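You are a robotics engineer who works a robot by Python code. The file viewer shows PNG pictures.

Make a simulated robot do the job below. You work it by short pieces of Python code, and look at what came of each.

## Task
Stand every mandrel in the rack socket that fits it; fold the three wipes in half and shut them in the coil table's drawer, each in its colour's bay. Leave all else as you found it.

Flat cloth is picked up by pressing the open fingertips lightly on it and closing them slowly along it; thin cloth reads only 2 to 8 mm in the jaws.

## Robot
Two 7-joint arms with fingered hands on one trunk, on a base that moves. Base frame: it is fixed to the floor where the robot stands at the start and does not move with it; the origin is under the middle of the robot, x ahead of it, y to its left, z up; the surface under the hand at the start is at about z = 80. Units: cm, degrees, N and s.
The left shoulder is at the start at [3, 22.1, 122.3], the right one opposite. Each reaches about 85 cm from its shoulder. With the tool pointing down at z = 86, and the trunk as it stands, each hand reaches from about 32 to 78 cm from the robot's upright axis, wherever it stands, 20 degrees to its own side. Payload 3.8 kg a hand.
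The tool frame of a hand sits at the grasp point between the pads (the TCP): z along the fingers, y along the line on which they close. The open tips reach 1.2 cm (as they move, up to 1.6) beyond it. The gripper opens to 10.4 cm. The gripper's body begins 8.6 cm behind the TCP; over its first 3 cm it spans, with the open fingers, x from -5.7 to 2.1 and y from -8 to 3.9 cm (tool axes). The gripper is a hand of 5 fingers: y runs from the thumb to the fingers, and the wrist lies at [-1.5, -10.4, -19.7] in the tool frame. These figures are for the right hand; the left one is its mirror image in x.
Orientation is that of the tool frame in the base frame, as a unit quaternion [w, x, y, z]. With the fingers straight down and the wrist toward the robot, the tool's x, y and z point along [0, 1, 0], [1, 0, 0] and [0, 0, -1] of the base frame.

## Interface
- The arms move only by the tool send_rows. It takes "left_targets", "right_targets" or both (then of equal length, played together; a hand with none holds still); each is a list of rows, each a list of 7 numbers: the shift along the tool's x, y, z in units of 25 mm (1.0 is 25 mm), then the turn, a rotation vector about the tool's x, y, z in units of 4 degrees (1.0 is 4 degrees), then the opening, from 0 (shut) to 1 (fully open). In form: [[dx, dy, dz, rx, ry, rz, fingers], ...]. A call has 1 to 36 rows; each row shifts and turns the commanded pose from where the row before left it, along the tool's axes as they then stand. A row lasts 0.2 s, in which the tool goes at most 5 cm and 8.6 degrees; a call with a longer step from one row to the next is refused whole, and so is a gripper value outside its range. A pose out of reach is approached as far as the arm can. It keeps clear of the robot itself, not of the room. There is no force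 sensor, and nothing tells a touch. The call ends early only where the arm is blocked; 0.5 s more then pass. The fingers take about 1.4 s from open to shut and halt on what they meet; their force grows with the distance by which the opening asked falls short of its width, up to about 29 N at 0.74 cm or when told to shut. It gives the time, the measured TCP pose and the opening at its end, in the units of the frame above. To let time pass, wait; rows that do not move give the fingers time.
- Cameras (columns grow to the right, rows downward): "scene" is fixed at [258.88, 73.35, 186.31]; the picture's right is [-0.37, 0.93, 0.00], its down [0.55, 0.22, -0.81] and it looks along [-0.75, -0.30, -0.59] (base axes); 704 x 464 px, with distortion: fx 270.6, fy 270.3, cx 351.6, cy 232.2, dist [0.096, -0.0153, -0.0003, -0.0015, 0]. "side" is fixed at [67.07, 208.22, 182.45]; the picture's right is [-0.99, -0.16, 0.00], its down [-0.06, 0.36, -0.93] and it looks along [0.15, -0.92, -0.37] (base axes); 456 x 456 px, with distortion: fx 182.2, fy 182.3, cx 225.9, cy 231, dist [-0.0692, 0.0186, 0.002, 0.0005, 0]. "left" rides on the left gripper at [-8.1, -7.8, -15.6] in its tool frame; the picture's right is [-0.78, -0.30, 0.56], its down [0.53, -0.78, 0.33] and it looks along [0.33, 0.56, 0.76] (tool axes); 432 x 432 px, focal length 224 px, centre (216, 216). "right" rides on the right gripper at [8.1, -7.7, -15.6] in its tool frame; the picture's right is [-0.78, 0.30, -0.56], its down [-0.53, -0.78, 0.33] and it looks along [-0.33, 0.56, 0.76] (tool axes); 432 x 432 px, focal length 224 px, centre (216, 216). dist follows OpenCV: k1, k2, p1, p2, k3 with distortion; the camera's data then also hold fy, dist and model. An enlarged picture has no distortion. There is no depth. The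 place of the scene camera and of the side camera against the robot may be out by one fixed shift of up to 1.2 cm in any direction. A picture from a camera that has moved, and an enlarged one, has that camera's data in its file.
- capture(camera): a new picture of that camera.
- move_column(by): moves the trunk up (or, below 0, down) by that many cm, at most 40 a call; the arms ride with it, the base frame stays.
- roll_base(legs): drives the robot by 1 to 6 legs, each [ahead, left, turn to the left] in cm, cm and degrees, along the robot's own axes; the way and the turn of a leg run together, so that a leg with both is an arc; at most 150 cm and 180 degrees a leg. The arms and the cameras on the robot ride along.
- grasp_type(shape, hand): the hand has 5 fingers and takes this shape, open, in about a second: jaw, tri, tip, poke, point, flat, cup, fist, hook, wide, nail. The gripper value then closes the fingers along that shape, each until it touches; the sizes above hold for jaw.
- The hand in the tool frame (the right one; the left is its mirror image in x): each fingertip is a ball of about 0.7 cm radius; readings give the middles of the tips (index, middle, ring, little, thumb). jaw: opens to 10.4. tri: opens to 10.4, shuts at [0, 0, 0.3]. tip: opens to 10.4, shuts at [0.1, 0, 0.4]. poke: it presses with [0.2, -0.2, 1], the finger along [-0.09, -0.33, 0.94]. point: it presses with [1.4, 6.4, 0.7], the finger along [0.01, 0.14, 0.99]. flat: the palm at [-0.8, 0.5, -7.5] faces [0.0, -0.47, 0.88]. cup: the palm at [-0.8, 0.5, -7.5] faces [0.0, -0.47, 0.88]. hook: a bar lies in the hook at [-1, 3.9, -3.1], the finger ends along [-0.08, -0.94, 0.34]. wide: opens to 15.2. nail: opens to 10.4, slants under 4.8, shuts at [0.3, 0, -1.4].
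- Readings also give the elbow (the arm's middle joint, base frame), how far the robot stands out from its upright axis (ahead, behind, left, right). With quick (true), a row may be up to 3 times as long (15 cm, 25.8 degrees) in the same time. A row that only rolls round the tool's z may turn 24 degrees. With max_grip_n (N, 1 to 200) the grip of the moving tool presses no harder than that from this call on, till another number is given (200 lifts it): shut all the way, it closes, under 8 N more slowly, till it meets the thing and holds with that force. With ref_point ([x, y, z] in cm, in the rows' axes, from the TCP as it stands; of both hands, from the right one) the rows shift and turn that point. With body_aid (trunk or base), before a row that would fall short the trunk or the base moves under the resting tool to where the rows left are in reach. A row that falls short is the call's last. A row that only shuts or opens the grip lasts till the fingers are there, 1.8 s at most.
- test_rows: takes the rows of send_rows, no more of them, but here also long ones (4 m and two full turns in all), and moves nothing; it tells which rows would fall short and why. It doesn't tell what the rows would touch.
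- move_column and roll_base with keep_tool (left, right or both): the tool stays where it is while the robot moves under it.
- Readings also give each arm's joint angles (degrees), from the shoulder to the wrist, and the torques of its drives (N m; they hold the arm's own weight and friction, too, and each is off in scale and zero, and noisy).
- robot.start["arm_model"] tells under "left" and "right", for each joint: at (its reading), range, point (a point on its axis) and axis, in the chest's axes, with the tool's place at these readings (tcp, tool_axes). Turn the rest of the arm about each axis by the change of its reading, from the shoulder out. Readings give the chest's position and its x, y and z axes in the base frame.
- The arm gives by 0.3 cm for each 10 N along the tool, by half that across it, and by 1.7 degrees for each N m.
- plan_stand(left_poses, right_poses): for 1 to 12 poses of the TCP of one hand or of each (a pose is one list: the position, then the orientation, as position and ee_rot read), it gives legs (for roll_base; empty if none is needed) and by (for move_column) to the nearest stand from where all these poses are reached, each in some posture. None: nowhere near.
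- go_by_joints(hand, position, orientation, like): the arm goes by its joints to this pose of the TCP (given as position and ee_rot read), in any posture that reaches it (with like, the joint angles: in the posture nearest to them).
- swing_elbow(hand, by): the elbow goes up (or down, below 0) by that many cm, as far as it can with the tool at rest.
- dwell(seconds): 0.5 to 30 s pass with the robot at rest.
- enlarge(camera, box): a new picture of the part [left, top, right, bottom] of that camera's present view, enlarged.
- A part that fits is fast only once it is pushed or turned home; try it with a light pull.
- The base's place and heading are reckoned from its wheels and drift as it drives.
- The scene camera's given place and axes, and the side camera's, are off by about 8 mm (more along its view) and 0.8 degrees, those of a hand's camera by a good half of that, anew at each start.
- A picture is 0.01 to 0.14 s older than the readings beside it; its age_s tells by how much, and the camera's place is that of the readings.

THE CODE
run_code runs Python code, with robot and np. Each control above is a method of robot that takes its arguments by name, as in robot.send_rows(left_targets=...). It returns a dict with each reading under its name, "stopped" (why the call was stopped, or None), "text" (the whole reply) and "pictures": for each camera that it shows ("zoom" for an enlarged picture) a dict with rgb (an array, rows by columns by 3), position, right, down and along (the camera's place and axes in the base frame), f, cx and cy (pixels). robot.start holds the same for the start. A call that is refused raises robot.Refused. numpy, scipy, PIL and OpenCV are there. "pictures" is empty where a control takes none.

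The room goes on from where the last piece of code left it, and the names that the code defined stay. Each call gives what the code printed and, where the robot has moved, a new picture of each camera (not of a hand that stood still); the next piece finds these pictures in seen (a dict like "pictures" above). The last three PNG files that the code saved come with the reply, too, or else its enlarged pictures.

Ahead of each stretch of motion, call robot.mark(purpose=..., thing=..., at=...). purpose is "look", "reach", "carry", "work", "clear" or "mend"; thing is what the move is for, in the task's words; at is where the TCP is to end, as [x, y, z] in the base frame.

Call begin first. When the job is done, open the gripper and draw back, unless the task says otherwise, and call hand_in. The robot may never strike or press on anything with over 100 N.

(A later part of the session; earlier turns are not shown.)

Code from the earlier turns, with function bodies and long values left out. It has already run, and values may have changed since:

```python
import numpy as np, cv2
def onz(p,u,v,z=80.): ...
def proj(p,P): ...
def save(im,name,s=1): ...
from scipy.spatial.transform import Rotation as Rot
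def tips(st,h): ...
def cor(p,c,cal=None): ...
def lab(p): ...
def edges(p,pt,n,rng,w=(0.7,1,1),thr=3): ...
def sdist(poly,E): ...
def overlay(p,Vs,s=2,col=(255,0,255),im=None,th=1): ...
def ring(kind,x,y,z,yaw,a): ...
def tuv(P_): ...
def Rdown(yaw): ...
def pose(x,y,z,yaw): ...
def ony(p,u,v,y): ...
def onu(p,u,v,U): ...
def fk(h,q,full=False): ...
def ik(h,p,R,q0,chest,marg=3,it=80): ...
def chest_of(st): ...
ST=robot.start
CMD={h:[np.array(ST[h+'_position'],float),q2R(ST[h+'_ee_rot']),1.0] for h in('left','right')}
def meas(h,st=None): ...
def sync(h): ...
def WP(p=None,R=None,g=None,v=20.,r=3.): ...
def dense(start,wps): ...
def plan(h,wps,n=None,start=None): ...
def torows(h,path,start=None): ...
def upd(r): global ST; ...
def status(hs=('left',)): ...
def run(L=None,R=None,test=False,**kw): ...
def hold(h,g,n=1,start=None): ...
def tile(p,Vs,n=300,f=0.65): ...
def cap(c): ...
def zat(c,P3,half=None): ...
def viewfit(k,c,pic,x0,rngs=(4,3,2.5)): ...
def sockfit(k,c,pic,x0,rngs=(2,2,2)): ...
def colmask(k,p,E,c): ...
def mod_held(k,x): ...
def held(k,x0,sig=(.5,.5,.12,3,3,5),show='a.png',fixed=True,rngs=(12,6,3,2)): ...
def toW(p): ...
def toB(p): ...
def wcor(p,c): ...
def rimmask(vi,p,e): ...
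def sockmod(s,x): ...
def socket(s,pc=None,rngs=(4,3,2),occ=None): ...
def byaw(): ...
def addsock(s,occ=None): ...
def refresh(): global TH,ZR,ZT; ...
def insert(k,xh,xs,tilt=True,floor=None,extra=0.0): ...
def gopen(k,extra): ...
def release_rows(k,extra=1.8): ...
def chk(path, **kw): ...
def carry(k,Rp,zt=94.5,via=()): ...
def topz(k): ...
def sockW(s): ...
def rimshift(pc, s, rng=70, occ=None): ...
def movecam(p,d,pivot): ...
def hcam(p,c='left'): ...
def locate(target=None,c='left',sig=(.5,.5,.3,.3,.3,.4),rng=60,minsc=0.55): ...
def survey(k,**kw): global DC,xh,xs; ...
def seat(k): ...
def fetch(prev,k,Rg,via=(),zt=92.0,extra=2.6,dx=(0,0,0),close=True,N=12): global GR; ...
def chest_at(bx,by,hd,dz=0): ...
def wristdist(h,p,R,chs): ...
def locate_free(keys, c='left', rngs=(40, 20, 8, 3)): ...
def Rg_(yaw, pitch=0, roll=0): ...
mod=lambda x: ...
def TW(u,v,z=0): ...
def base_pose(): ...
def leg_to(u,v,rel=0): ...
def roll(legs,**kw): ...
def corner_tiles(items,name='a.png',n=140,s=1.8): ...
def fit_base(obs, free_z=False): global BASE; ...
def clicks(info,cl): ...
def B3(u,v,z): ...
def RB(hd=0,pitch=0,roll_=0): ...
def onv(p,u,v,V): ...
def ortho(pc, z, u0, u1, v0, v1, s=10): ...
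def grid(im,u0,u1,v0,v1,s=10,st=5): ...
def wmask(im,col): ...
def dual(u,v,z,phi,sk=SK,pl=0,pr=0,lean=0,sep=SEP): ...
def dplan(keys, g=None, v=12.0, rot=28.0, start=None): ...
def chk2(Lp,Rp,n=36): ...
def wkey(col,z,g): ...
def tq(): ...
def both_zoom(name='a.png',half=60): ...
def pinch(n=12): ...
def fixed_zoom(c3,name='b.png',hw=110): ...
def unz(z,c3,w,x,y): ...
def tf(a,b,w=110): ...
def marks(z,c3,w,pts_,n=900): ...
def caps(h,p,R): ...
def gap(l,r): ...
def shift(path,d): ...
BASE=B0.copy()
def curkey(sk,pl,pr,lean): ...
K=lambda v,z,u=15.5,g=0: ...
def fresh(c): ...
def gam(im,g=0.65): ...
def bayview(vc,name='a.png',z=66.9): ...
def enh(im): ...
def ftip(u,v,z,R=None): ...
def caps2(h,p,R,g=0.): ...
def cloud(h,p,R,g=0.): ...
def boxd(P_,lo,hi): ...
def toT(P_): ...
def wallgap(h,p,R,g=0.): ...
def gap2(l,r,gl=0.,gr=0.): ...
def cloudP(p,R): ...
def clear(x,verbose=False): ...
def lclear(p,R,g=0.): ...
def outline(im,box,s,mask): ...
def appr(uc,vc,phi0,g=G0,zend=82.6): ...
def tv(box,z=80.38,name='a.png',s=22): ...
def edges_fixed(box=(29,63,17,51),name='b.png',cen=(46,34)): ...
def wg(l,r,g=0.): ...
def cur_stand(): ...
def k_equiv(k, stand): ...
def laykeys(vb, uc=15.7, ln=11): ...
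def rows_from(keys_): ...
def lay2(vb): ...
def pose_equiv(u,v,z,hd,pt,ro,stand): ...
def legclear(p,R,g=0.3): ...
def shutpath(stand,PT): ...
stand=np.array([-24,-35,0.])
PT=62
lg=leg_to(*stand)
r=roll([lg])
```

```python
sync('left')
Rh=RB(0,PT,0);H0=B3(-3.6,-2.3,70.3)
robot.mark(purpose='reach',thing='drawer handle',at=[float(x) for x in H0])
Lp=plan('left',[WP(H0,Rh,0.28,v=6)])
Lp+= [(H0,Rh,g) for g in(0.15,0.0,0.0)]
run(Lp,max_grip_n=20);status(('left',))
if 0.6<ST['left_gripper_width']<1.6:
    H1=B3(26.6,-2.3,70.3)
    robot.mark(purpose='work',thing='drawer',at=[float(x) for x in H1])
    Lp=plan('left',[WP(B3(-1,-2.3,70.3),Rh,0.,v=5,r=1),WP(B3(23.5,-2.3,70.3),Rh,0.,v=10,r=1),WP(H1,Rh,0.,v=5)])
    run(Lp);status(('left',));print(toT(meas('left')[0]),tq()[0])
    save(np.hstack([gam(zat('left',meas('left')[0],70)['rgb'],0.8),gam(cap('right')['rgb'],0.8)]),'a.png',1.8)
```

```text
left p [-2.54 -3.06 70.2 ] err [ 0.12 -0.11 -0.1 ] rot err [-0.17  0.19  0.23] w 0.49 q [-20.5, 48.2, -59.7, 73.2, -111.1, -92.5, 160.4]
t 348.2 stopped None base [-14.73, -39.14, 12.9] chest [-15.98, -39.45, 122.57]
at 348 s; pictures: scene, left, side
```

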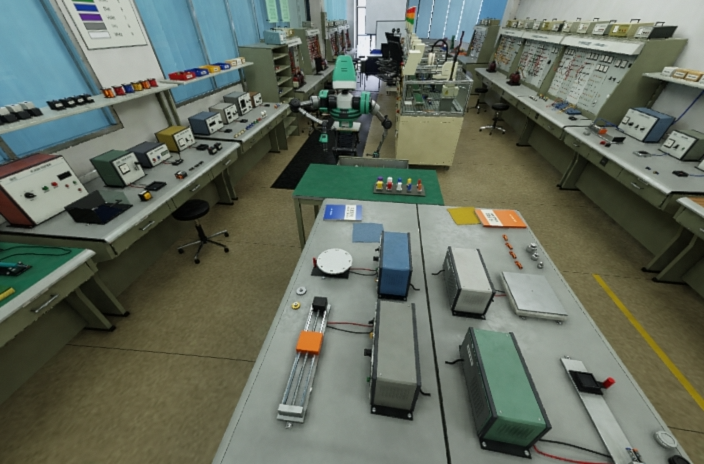

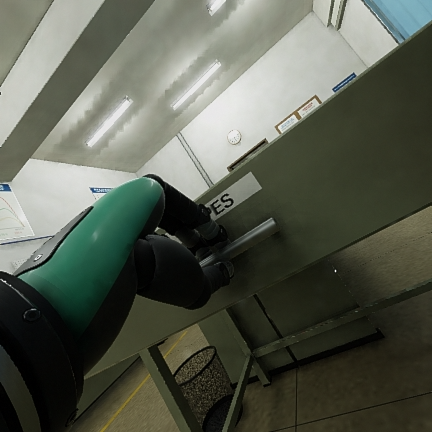

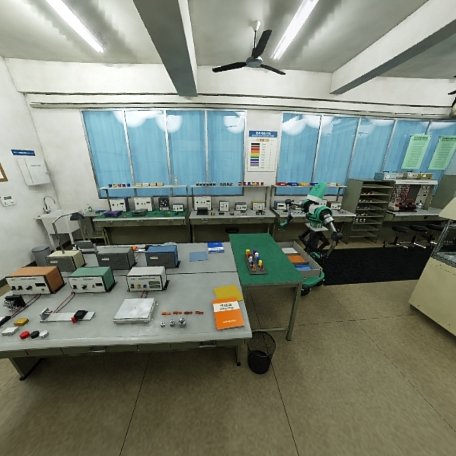

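```python
print(ST['left_fingertips'],toT(tips(ST,'left'))[[0,1,4]].round(2),tq()[0])
save(gam(zat('left',meas('left')[0],55)['rgb'],0.6),'a.png',2)
```

```text
[[-0.7, 0.49, 0.26], [1.19, 0.43, 0.26], [2.5, -0.68, -6.34], [3.57, -0.66, -6.84], [0.16, -1.13, 0.17]] [[-3.05 -3.14 70.51]
 [-3.08 -1.25 70.45]
 [-3.89 -2.28 69.12]] [-2.89  8.29  0.33 -0.29 -0.07 -1.68 -0.03]
at 348 s; pictures: a.png
```

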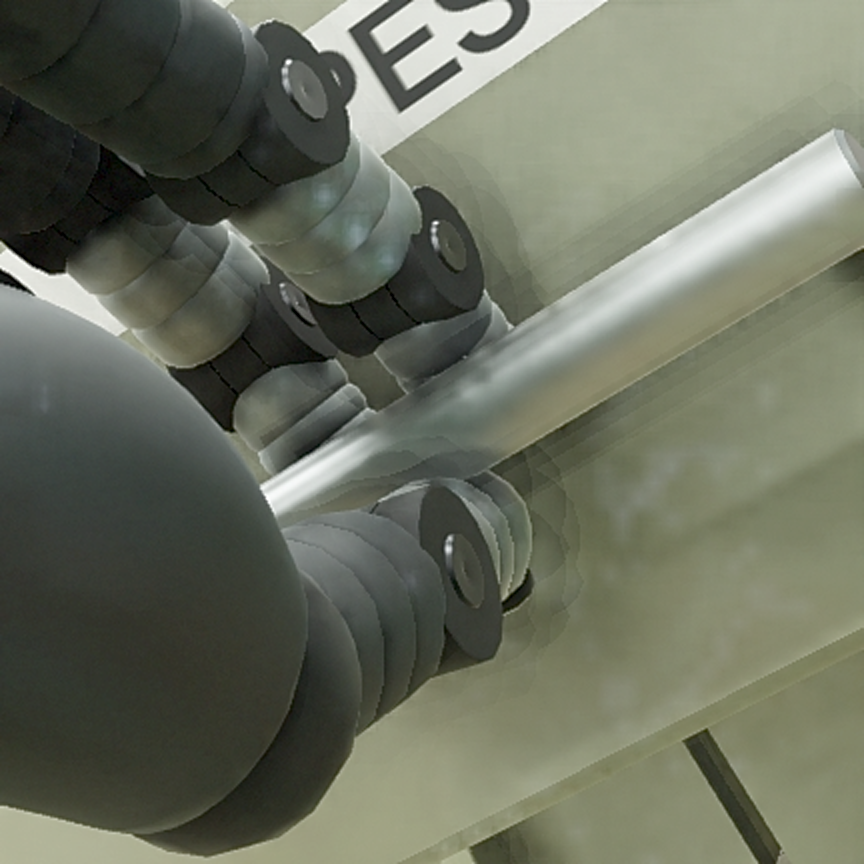

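```python
H1=B3(26.8,-2.3,70.3)
robot.mark(purpose='work',thing='drawer',at=[float(x) for x in H1])
Lp=plan('left',[WP(B3(-1,-2.3,70.3),Rh,0.,v=5,r=1),WP(B3(23.5,-2.3,70.3),Rh,0.,v=10,r=1),WP(H1,Rh,0.,v=5)])
run(Lp);status(('left',));print(toT(meas('left')[0]),tq()[0],toT(tips(ST,'left'))[[0,1,4]].round(2))
save(np.hstack([gam(zat('left',meas('left')[0],70)['rgb'],0.7),gam(cap('right')['rgb'],0.8)]),'a.png',1.8)
zr=hcam(zat('right',B3(29,-30,75),50),'right')
save(gam(zr['rgb'],0.7),'b.png',2)
c3=TW(29,28,73);zS=cor(zat('side',c3),'side');save(marks(zS,c3,70,[TW(30,34.5,76),TW(30,34.5,65)],800),'c.png')
```

```text
left p [26.63  4.21 69.85] err [-0.28  0.1  -0.45] rot err [0.15 0.19 0.34] w 0.0 q [16.3, 34.0, -58.2, 47.8, -111.1, -63.6, 169.8]
t 352.5 stopped None base [-14.73, -39.14, 12.9] chest [-16.03, -39.49, 122.53]
[26.55 -2.14 69.85] [13.27  6.58  5.13  2.42 -0.43 -2.54  0.15] [[26.8  -2.91 69.65]
 [26.28 -1.2  69.31]
 [26.38 -2.24 68.95]]
at 352 s; pictures: scene, left, side, a.png, b.png, c.png
```

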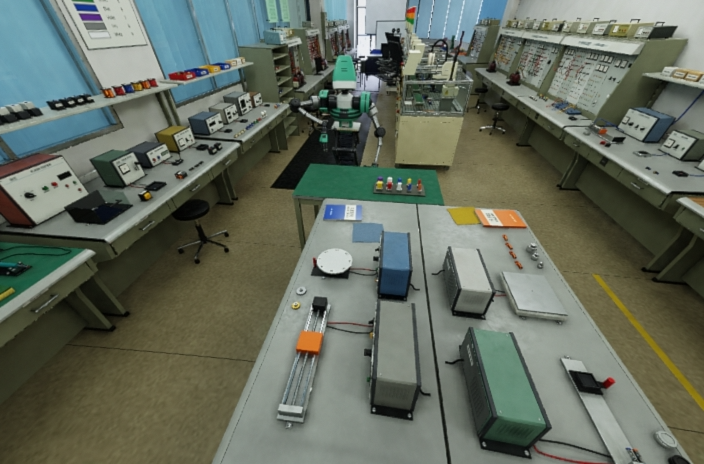

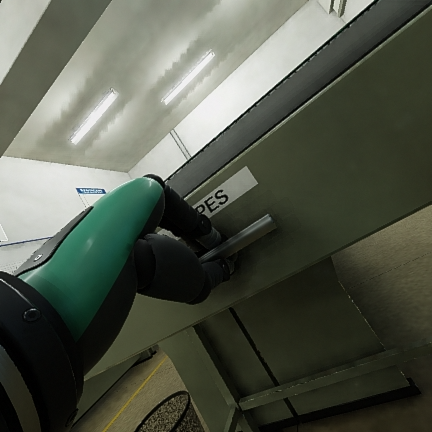

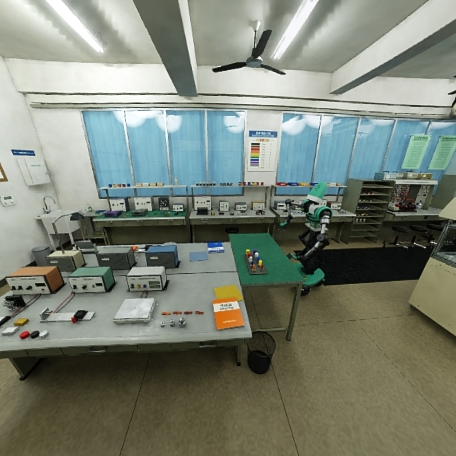

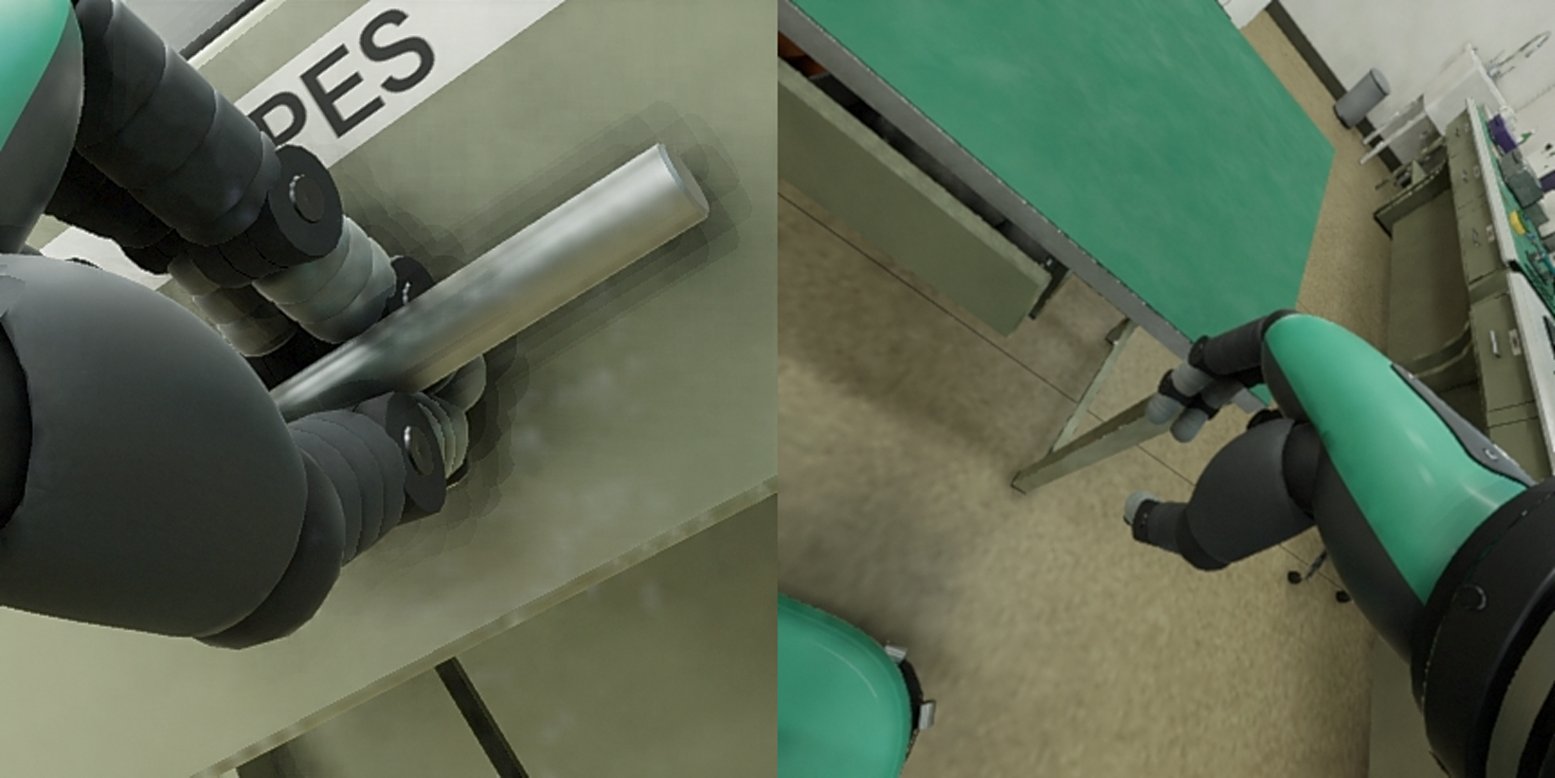

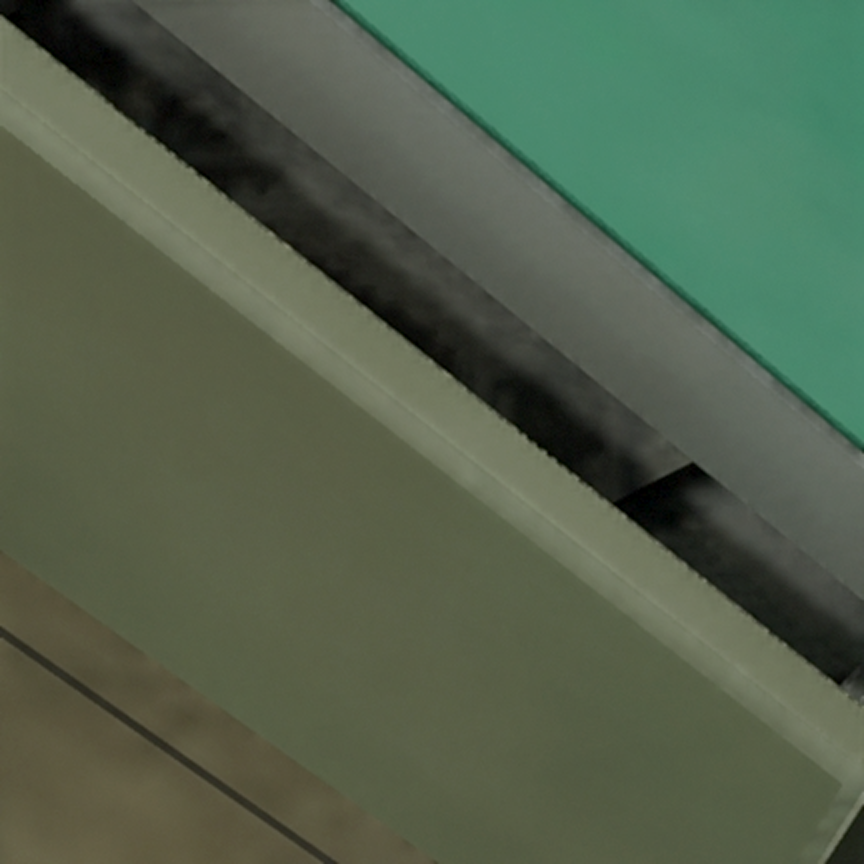

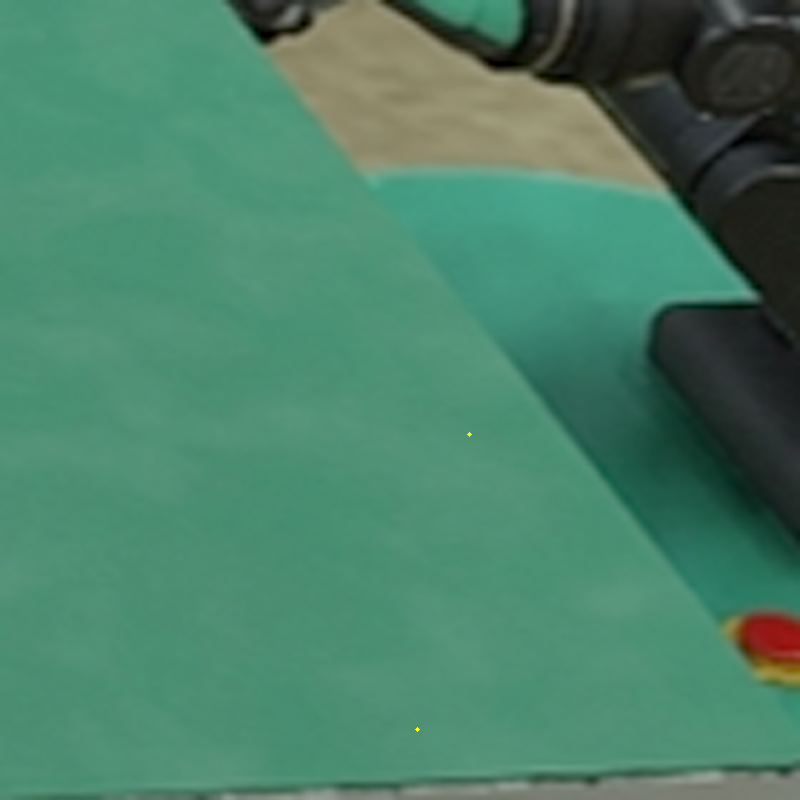

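```python
print('panel top front edge',[tuv(onz(zr,x/2,y/2,76.0)).round(2) for x,y in((0,108),(420,440),(840,770))])
print('panel top rear edge',[tuv(onz(zr,x/2,y/2,76.0)).round(2) for x,y in((0,16),(420,348),(840,685))])
print('table edge',[tuv(onz(zr,x/2,y/2,79.85)).round(2) for x,y in((335,3),(600,228),(860,450))])
print('table lower edge at u=const',[tuv(onz(zr,x/2,y/2,77.0)).round(2) for x,y in((135,3),(695,462))])
print(robot.start['arm_model']['left'] if False else [j['range'] for j in robot.start['arm_model']['left']['joints']] if 'joints' in robot.start['arm_model']['left'] else robot.start['arm_model']['left'].keys())
H2=B3(30.0,-2.3,70.0)
Lp=plan('left',[WP(H2,Rh,0.,v=3)]);print(chk(Lp))
```

```text
panel top front edge [array([ 27.9 , -23.57,  76.  ]), array([ 27.89, -30.28,  76.  ]), array([ 27.91, -38.01,  76.  ])]
panel top rear edge [array([ 29.24, -22.5 ,  76.  ]), array([ 29.33, -29.24,  76.  ]), array([ 29.35, -37.1 ,  76.  ])]
table edge [array([ 30.12, -26.7 ,  79.85]), array([ 30.13, -30.95,  79.85]), array([ 30.12, -35.53,  79.85])]
table lower edge at u=const [array([ 30.24, -23.77,  77.  ]), array([ 30.28, -33.33,  77.  ])]
dict_keys(['at', 'range', 'point', 'axis', 'slides', 'tcp', 'tool_axes'])
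True
at 352 s; pictures: scene, side
```

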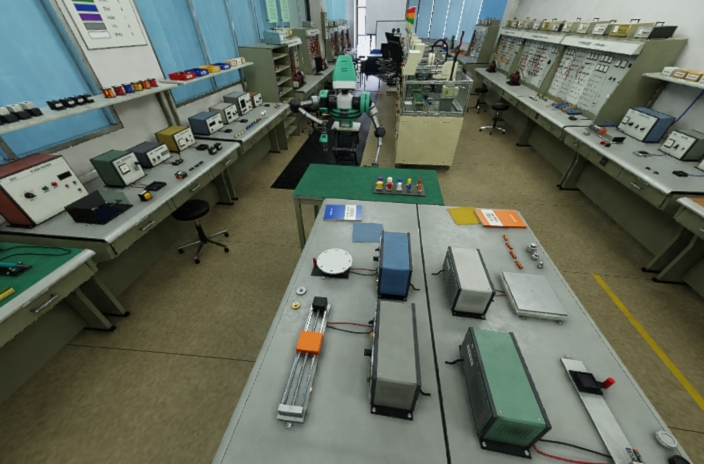

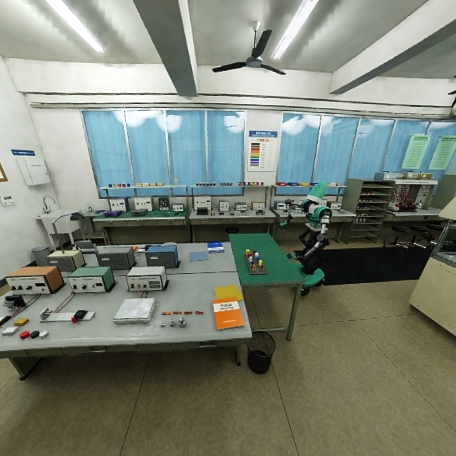

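```python
H2=B3(29.8,-2.3,70.1)
robot.mark(purpose='work',thing='drawer',at=[float(x) for x in H2])
run(plan('left',[WP(H2,Rh,0.,v=3)]));status(('left',));print(toT(meas('left')[0]),tq()[0],toT(tips(ST,'left'))[[0,1,4]].round(2))
zr=hcam(zat('right',B3(30,-33,74),50),'right');im=cv2.resize(gam(zr['rgb'],0.7),None,fx=2,fy=2,interpolation=cv2.INTER_CUBIC)
for u_,col in((30.42,(255,0,255)),(29.42,(255,255,0))):
    for v_ in(-28,-33,-38):
        cv2.circle(im,tuple(int(x) for x in proj(zr,TW(u_,v_,76))[0]*2),3,col,-1)
save(im,'b.png')
save(gam(zat('left',meas('left')[0],70)['rgb'],0.7),'a.png',1.6)
```

```text
left p [29.32  4.83 69.63] err [-0.51  0.03 -0.47] rot err [0.21 0.01 0.27] w 0.0 q [26.7, 31.6, -75.1, 38.9, -99.4, -67.1, 172.6]
t 354.1 stopped None base [-14.75, -39.14, 12.9] chest [-16.2, -39.44, 122.4]
[29.31 -2.16 69.63] [16.43  5.55  5.69  0.78 -0.04 -1.59 -0.05] [[29.56 -2.93 69.43]
 [29.04 -1.22 69.09]
 [29.06 -2.3  68.8 ]]
at 354 s; pictures: scene, left, side, b.png, a.png
```

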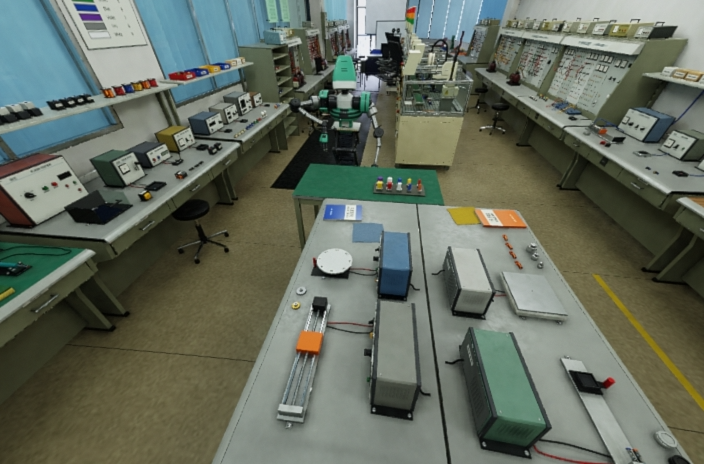

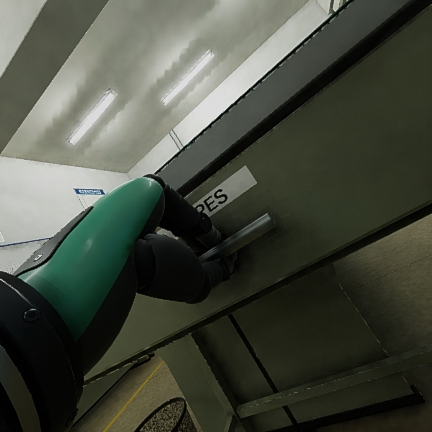

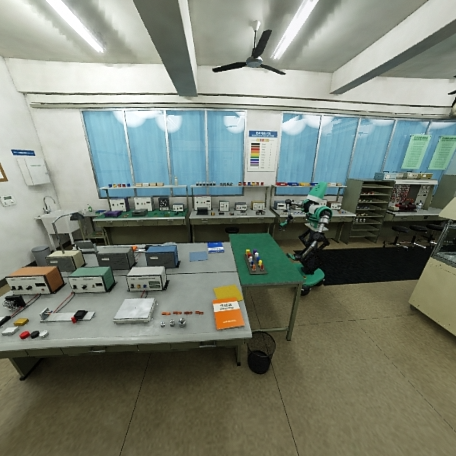

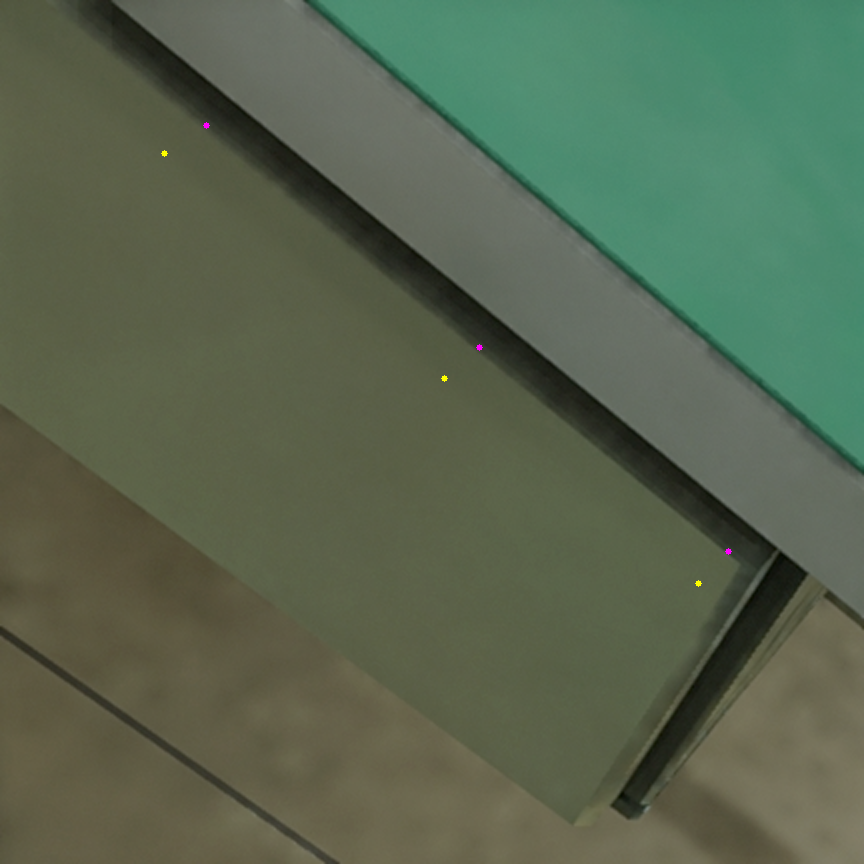

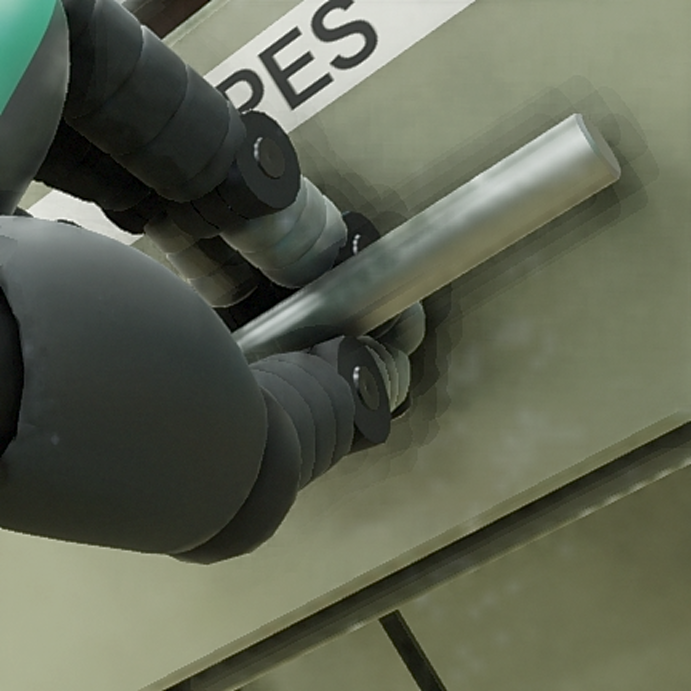

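```python
ref=zr['rgb'].copy();p_before=meas('left')[0]
H3=B3(30.2,-2.3,70.0)
robot.mark(purpose='work',thing='drawer',at=[float(x) for x in H3])
run(plan('left',[WP(H3,Rh,0.,v=1.5)],n=2));status(('left',));print(toT(meas('left')[0]),tq()[0])
zr2=hcam(zat('right',B3(30,-33,74),50),'right');im=cv2.resize(gam(zr2['rgb'],0.7),None,fx=2,fy=2,interpolation=cv2.INTER_CUBIC)
for u_,col in((30.42,(255,0,255)),(29.42,(255,255,0))):
    for v_ in(-28,-33,-38):
        cv2.circle(im,tuple(int(x) for x in proj(zr2,TW(u_,v_,76))[0]*2),3,col,-1)
save(im,'b.png')
```

```text
left p [29.27  4.67 69.87] err [-0.95 -0.23 -0.13] rot err [ 0.2   0.05 -0.03] w 0.0 q [30.5, 31.9, -85.4, 38.6, -91.0, -69.6, 172.6]
t 354.9 stopped None base [-14.74, -39.15, 12.9] chest [-16.3, -39.57, 122.45]
[29.23 -2.3  69.87] [19.7   6.64  6.94 -1.41  0.48 -1.37 -0.17]
at 355 s; pictures: scene, side, b.png
```

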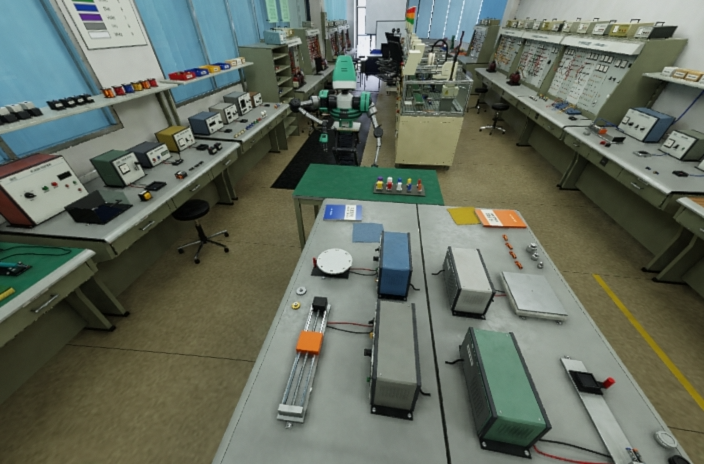

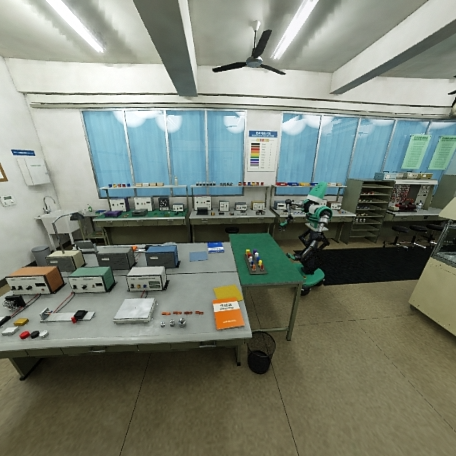

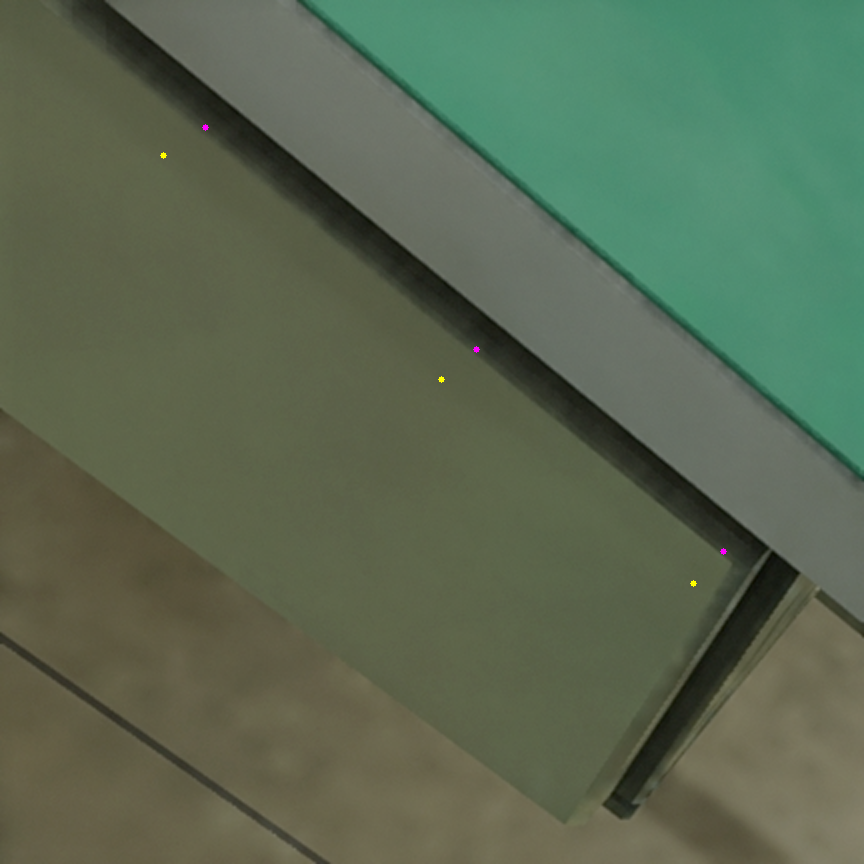

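```python
rows_=[(29.7,69.9,0.08),(29.3,69.85,0.16),(28.95,69.9,0.23),(28.6,70.05,0.29),(28.25,70.2,0.33),(27.9,70.35,0.35)]
Lp=[(B3(u_,-2.3,z_),Rh,g_) for u_,z_,g_ in rows_]
Lp+=plan('left',[WP(B3(24,-2.3,72.4),Rh,0.38,v=7,r=1.5),WP(B3(14,-3,80),RB(0,42,0),0.9,v=16)],start=Lp[-1])
if chk(Lp):
    robot.mark(purpose='clear',thing='drawer',at=[float(x) for x in Lp[-1][0]])
    run(Lp);status(('left','right'))
    zr2=hcam(zat('right',B3(30,-33,74),50),'right');im=cv2.resize(gam(zr2['rgb'],0.7),(720,720),interpolation=cv2.INTER_CUBIC)
    for u_,col in((30.42,(255,0,255)),(29.42,(255,255,0))):
        for v_ in(-28,-33,-38):
            cv2.circle(im,tuple(int(x) for x in proj(zr2,TW(u_,v_,76))[0]*720/432),3,col,-1)
    save(np.hstack([im,cv2.resize(gam(cap('left')['rgb'],0.8),(720,720),interpolation=cv2.INTER_CUBIC)]),'b.png')
    fixed_zoom(TW(68,22,84),'a.png',150)
    save(np.hstack([cv2.resize(zat('scene',TW(50,0,80),110)['rgb'],(1056,696)),cv2.resize(zat('side',TW(50,0,70),80)['rgb'],(696,696))]),'c.png')
```

```text
left p [14.59  0.39 79.95] err [-0.03 -0.07 -0.05] rot err [0.12 0.62 0.15] w 9.13 q [18.6, 78.5, -82.0, 114.5, -69.0, -62.6, 138.2]
right p [ 26.03 -43.63  88.  ] err [ 0.03 -0.18 -0.08] rot err [ 0.16  0.02 -0.09] w 3.45 q [97.1, 55.4, -123.0, 133.2, 28.7, -64.3, 94.5]
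t 358.2 stopped None base [-14.73, -39.14, 12.9] chest [-16.03, -39.49, 122.38]
at 358 s; pictures: scene, left, side, b.png, a.png, c.png
```

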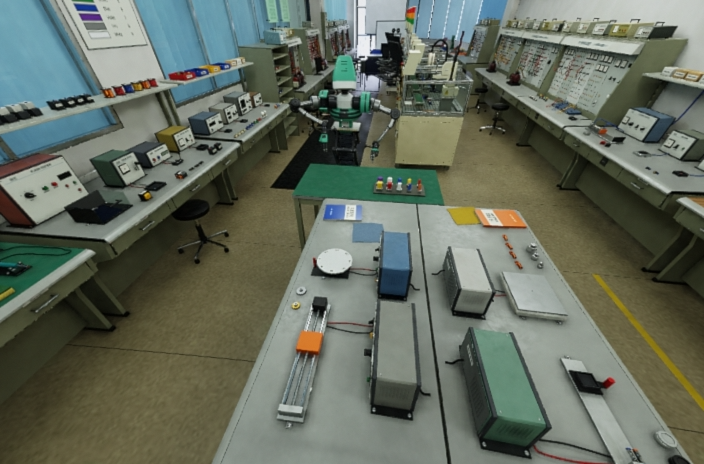

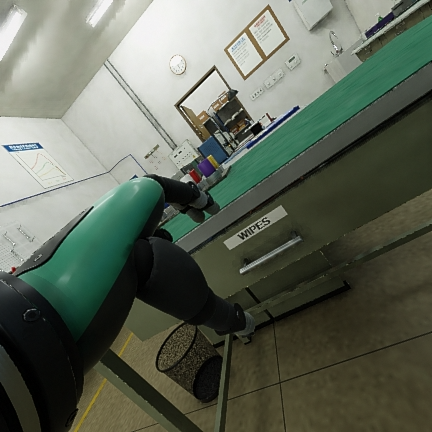

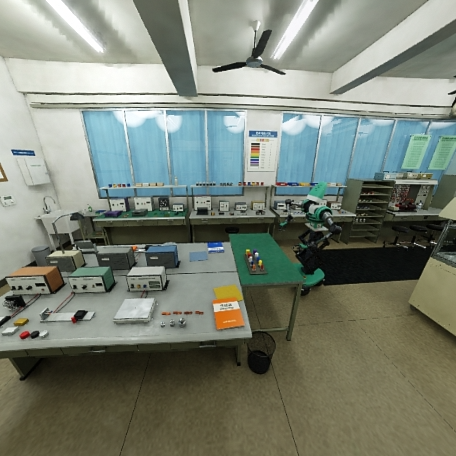

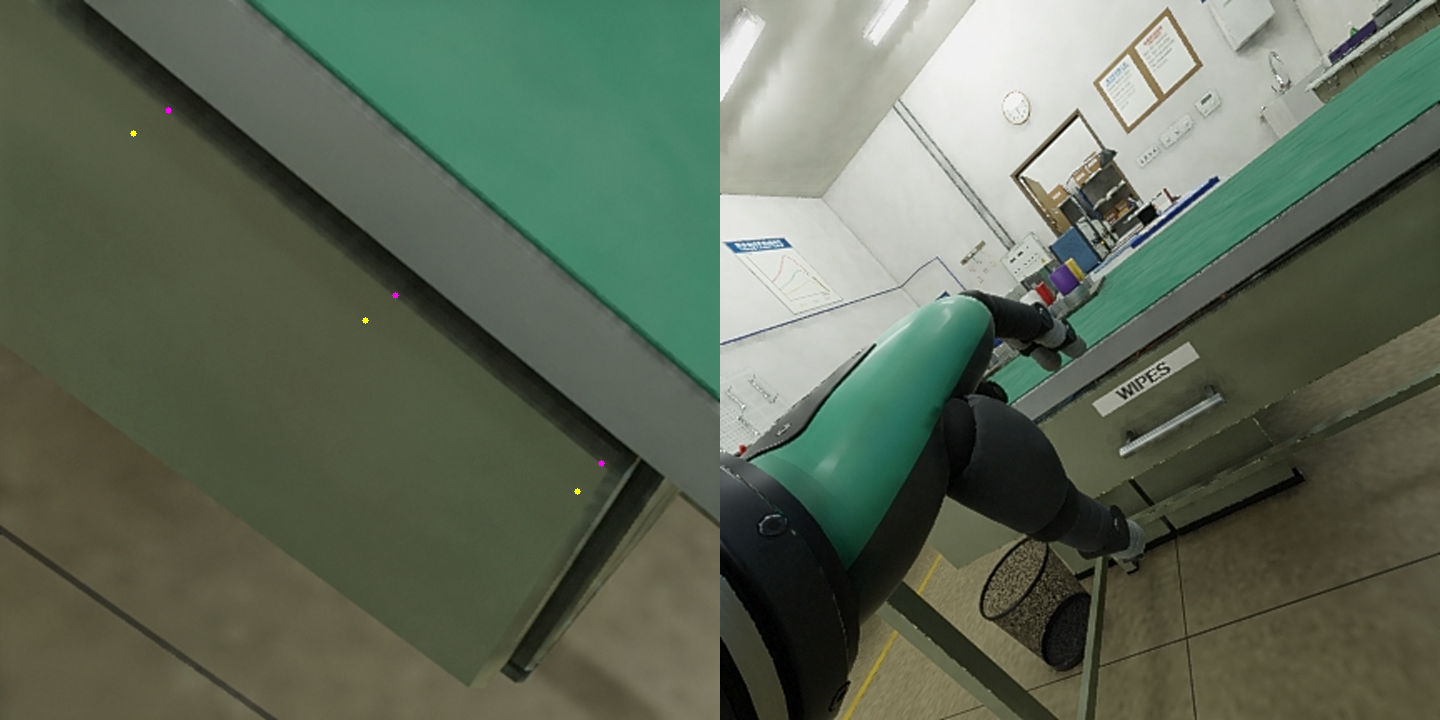

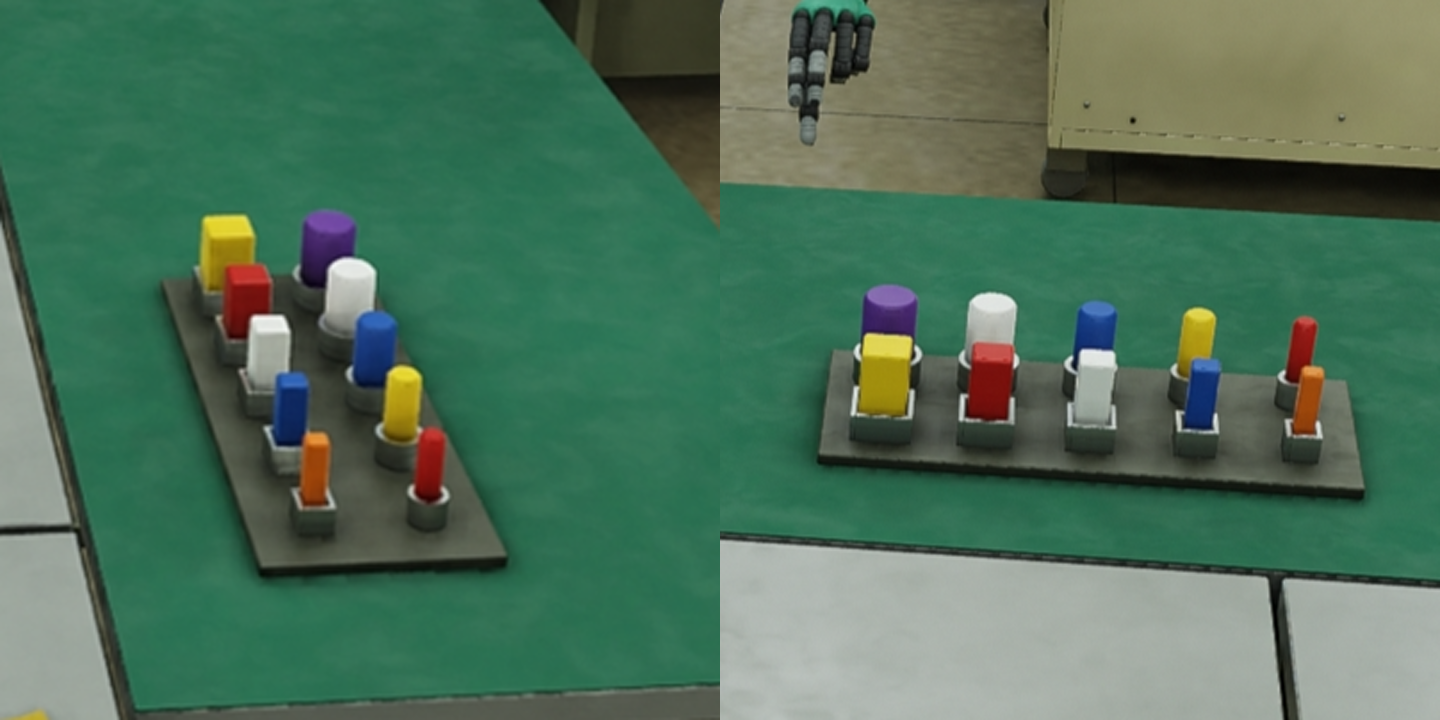

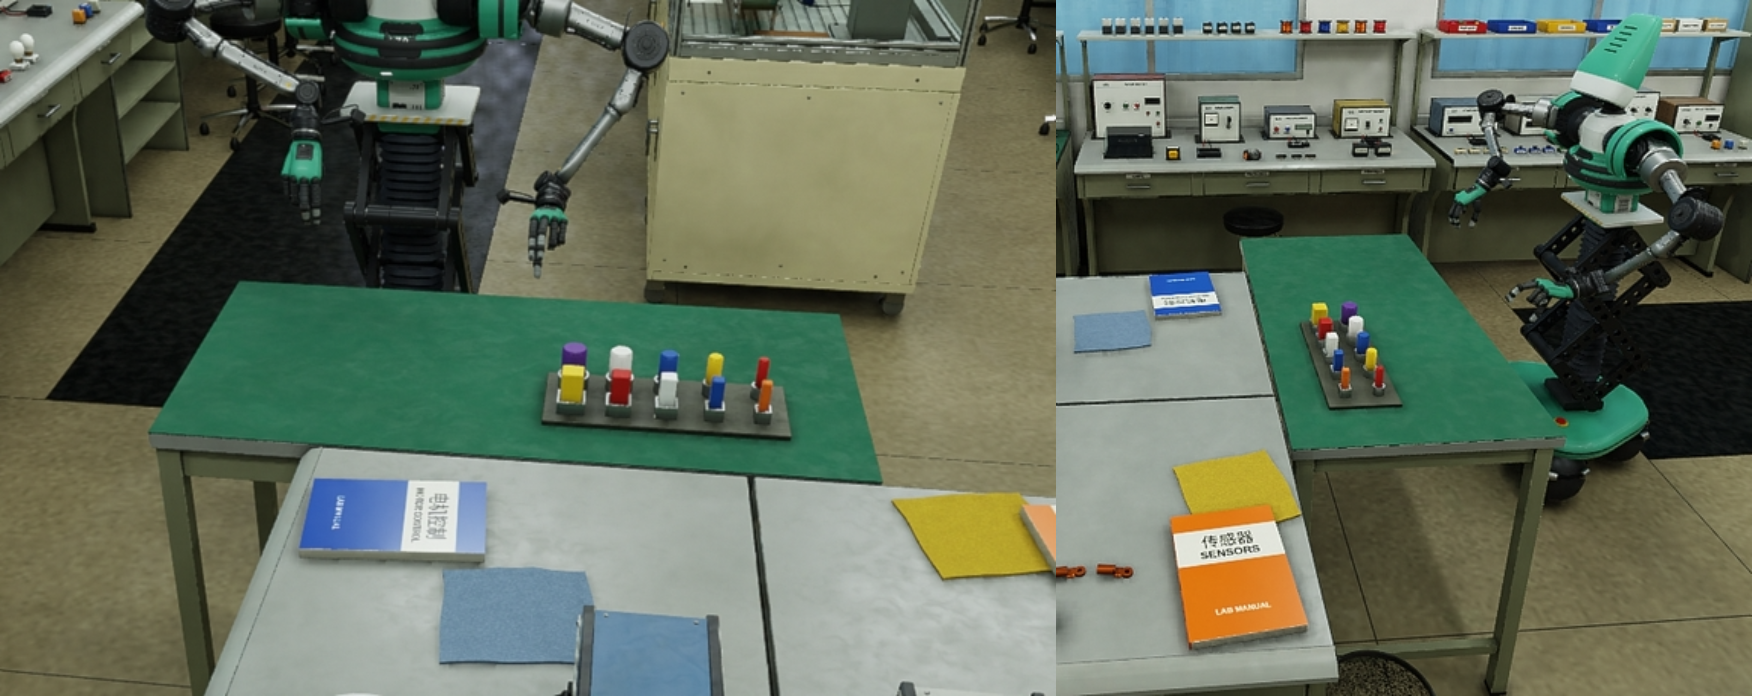

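```python
robot.mark(purpose='clear',thing='white wipe',at=[float(x) for x in CMD['right'][0]])
run(None,hold('right',1.0,1));status(('left','right'))
```

```text
left p [14.63  0.42 79.92] err [ 0.01 -0.04 -0.08] rot err [-0.01  0.64  0.  ] w 9.34 q [18.6, 78.4, -82.0, 114.3, -69.2, -62.6, 138.3]
right p [ 26.03 -43.62  88.01] err [ 0.03 -0.17 -0.07] rot err [ 0.16  0.02 -0.09] w 9.81 q [97.1, 55.4, -123.0, 133.2, 28.7, -64.3, 94.5]
t 363.3 stopped None base [-14.73, -39.14, 12.9] chest [-16.03, -39.49, 122.38]
at 363 s; pictures: scene, right, side
```

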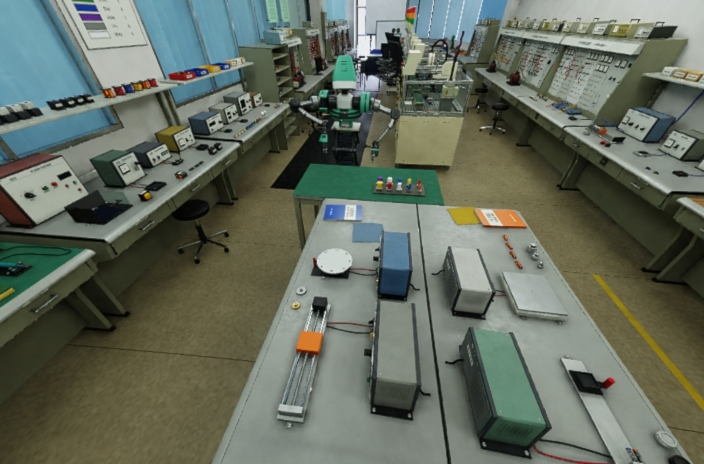

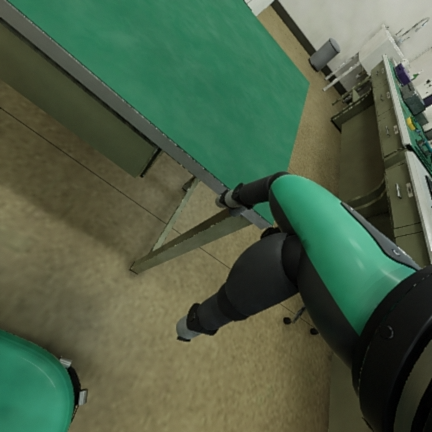

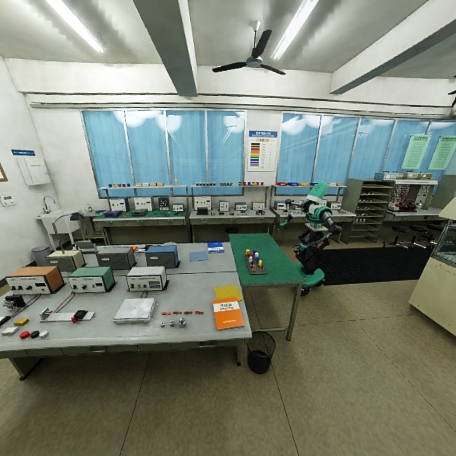

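Request:
hand_in()

```text
Handed in.
```

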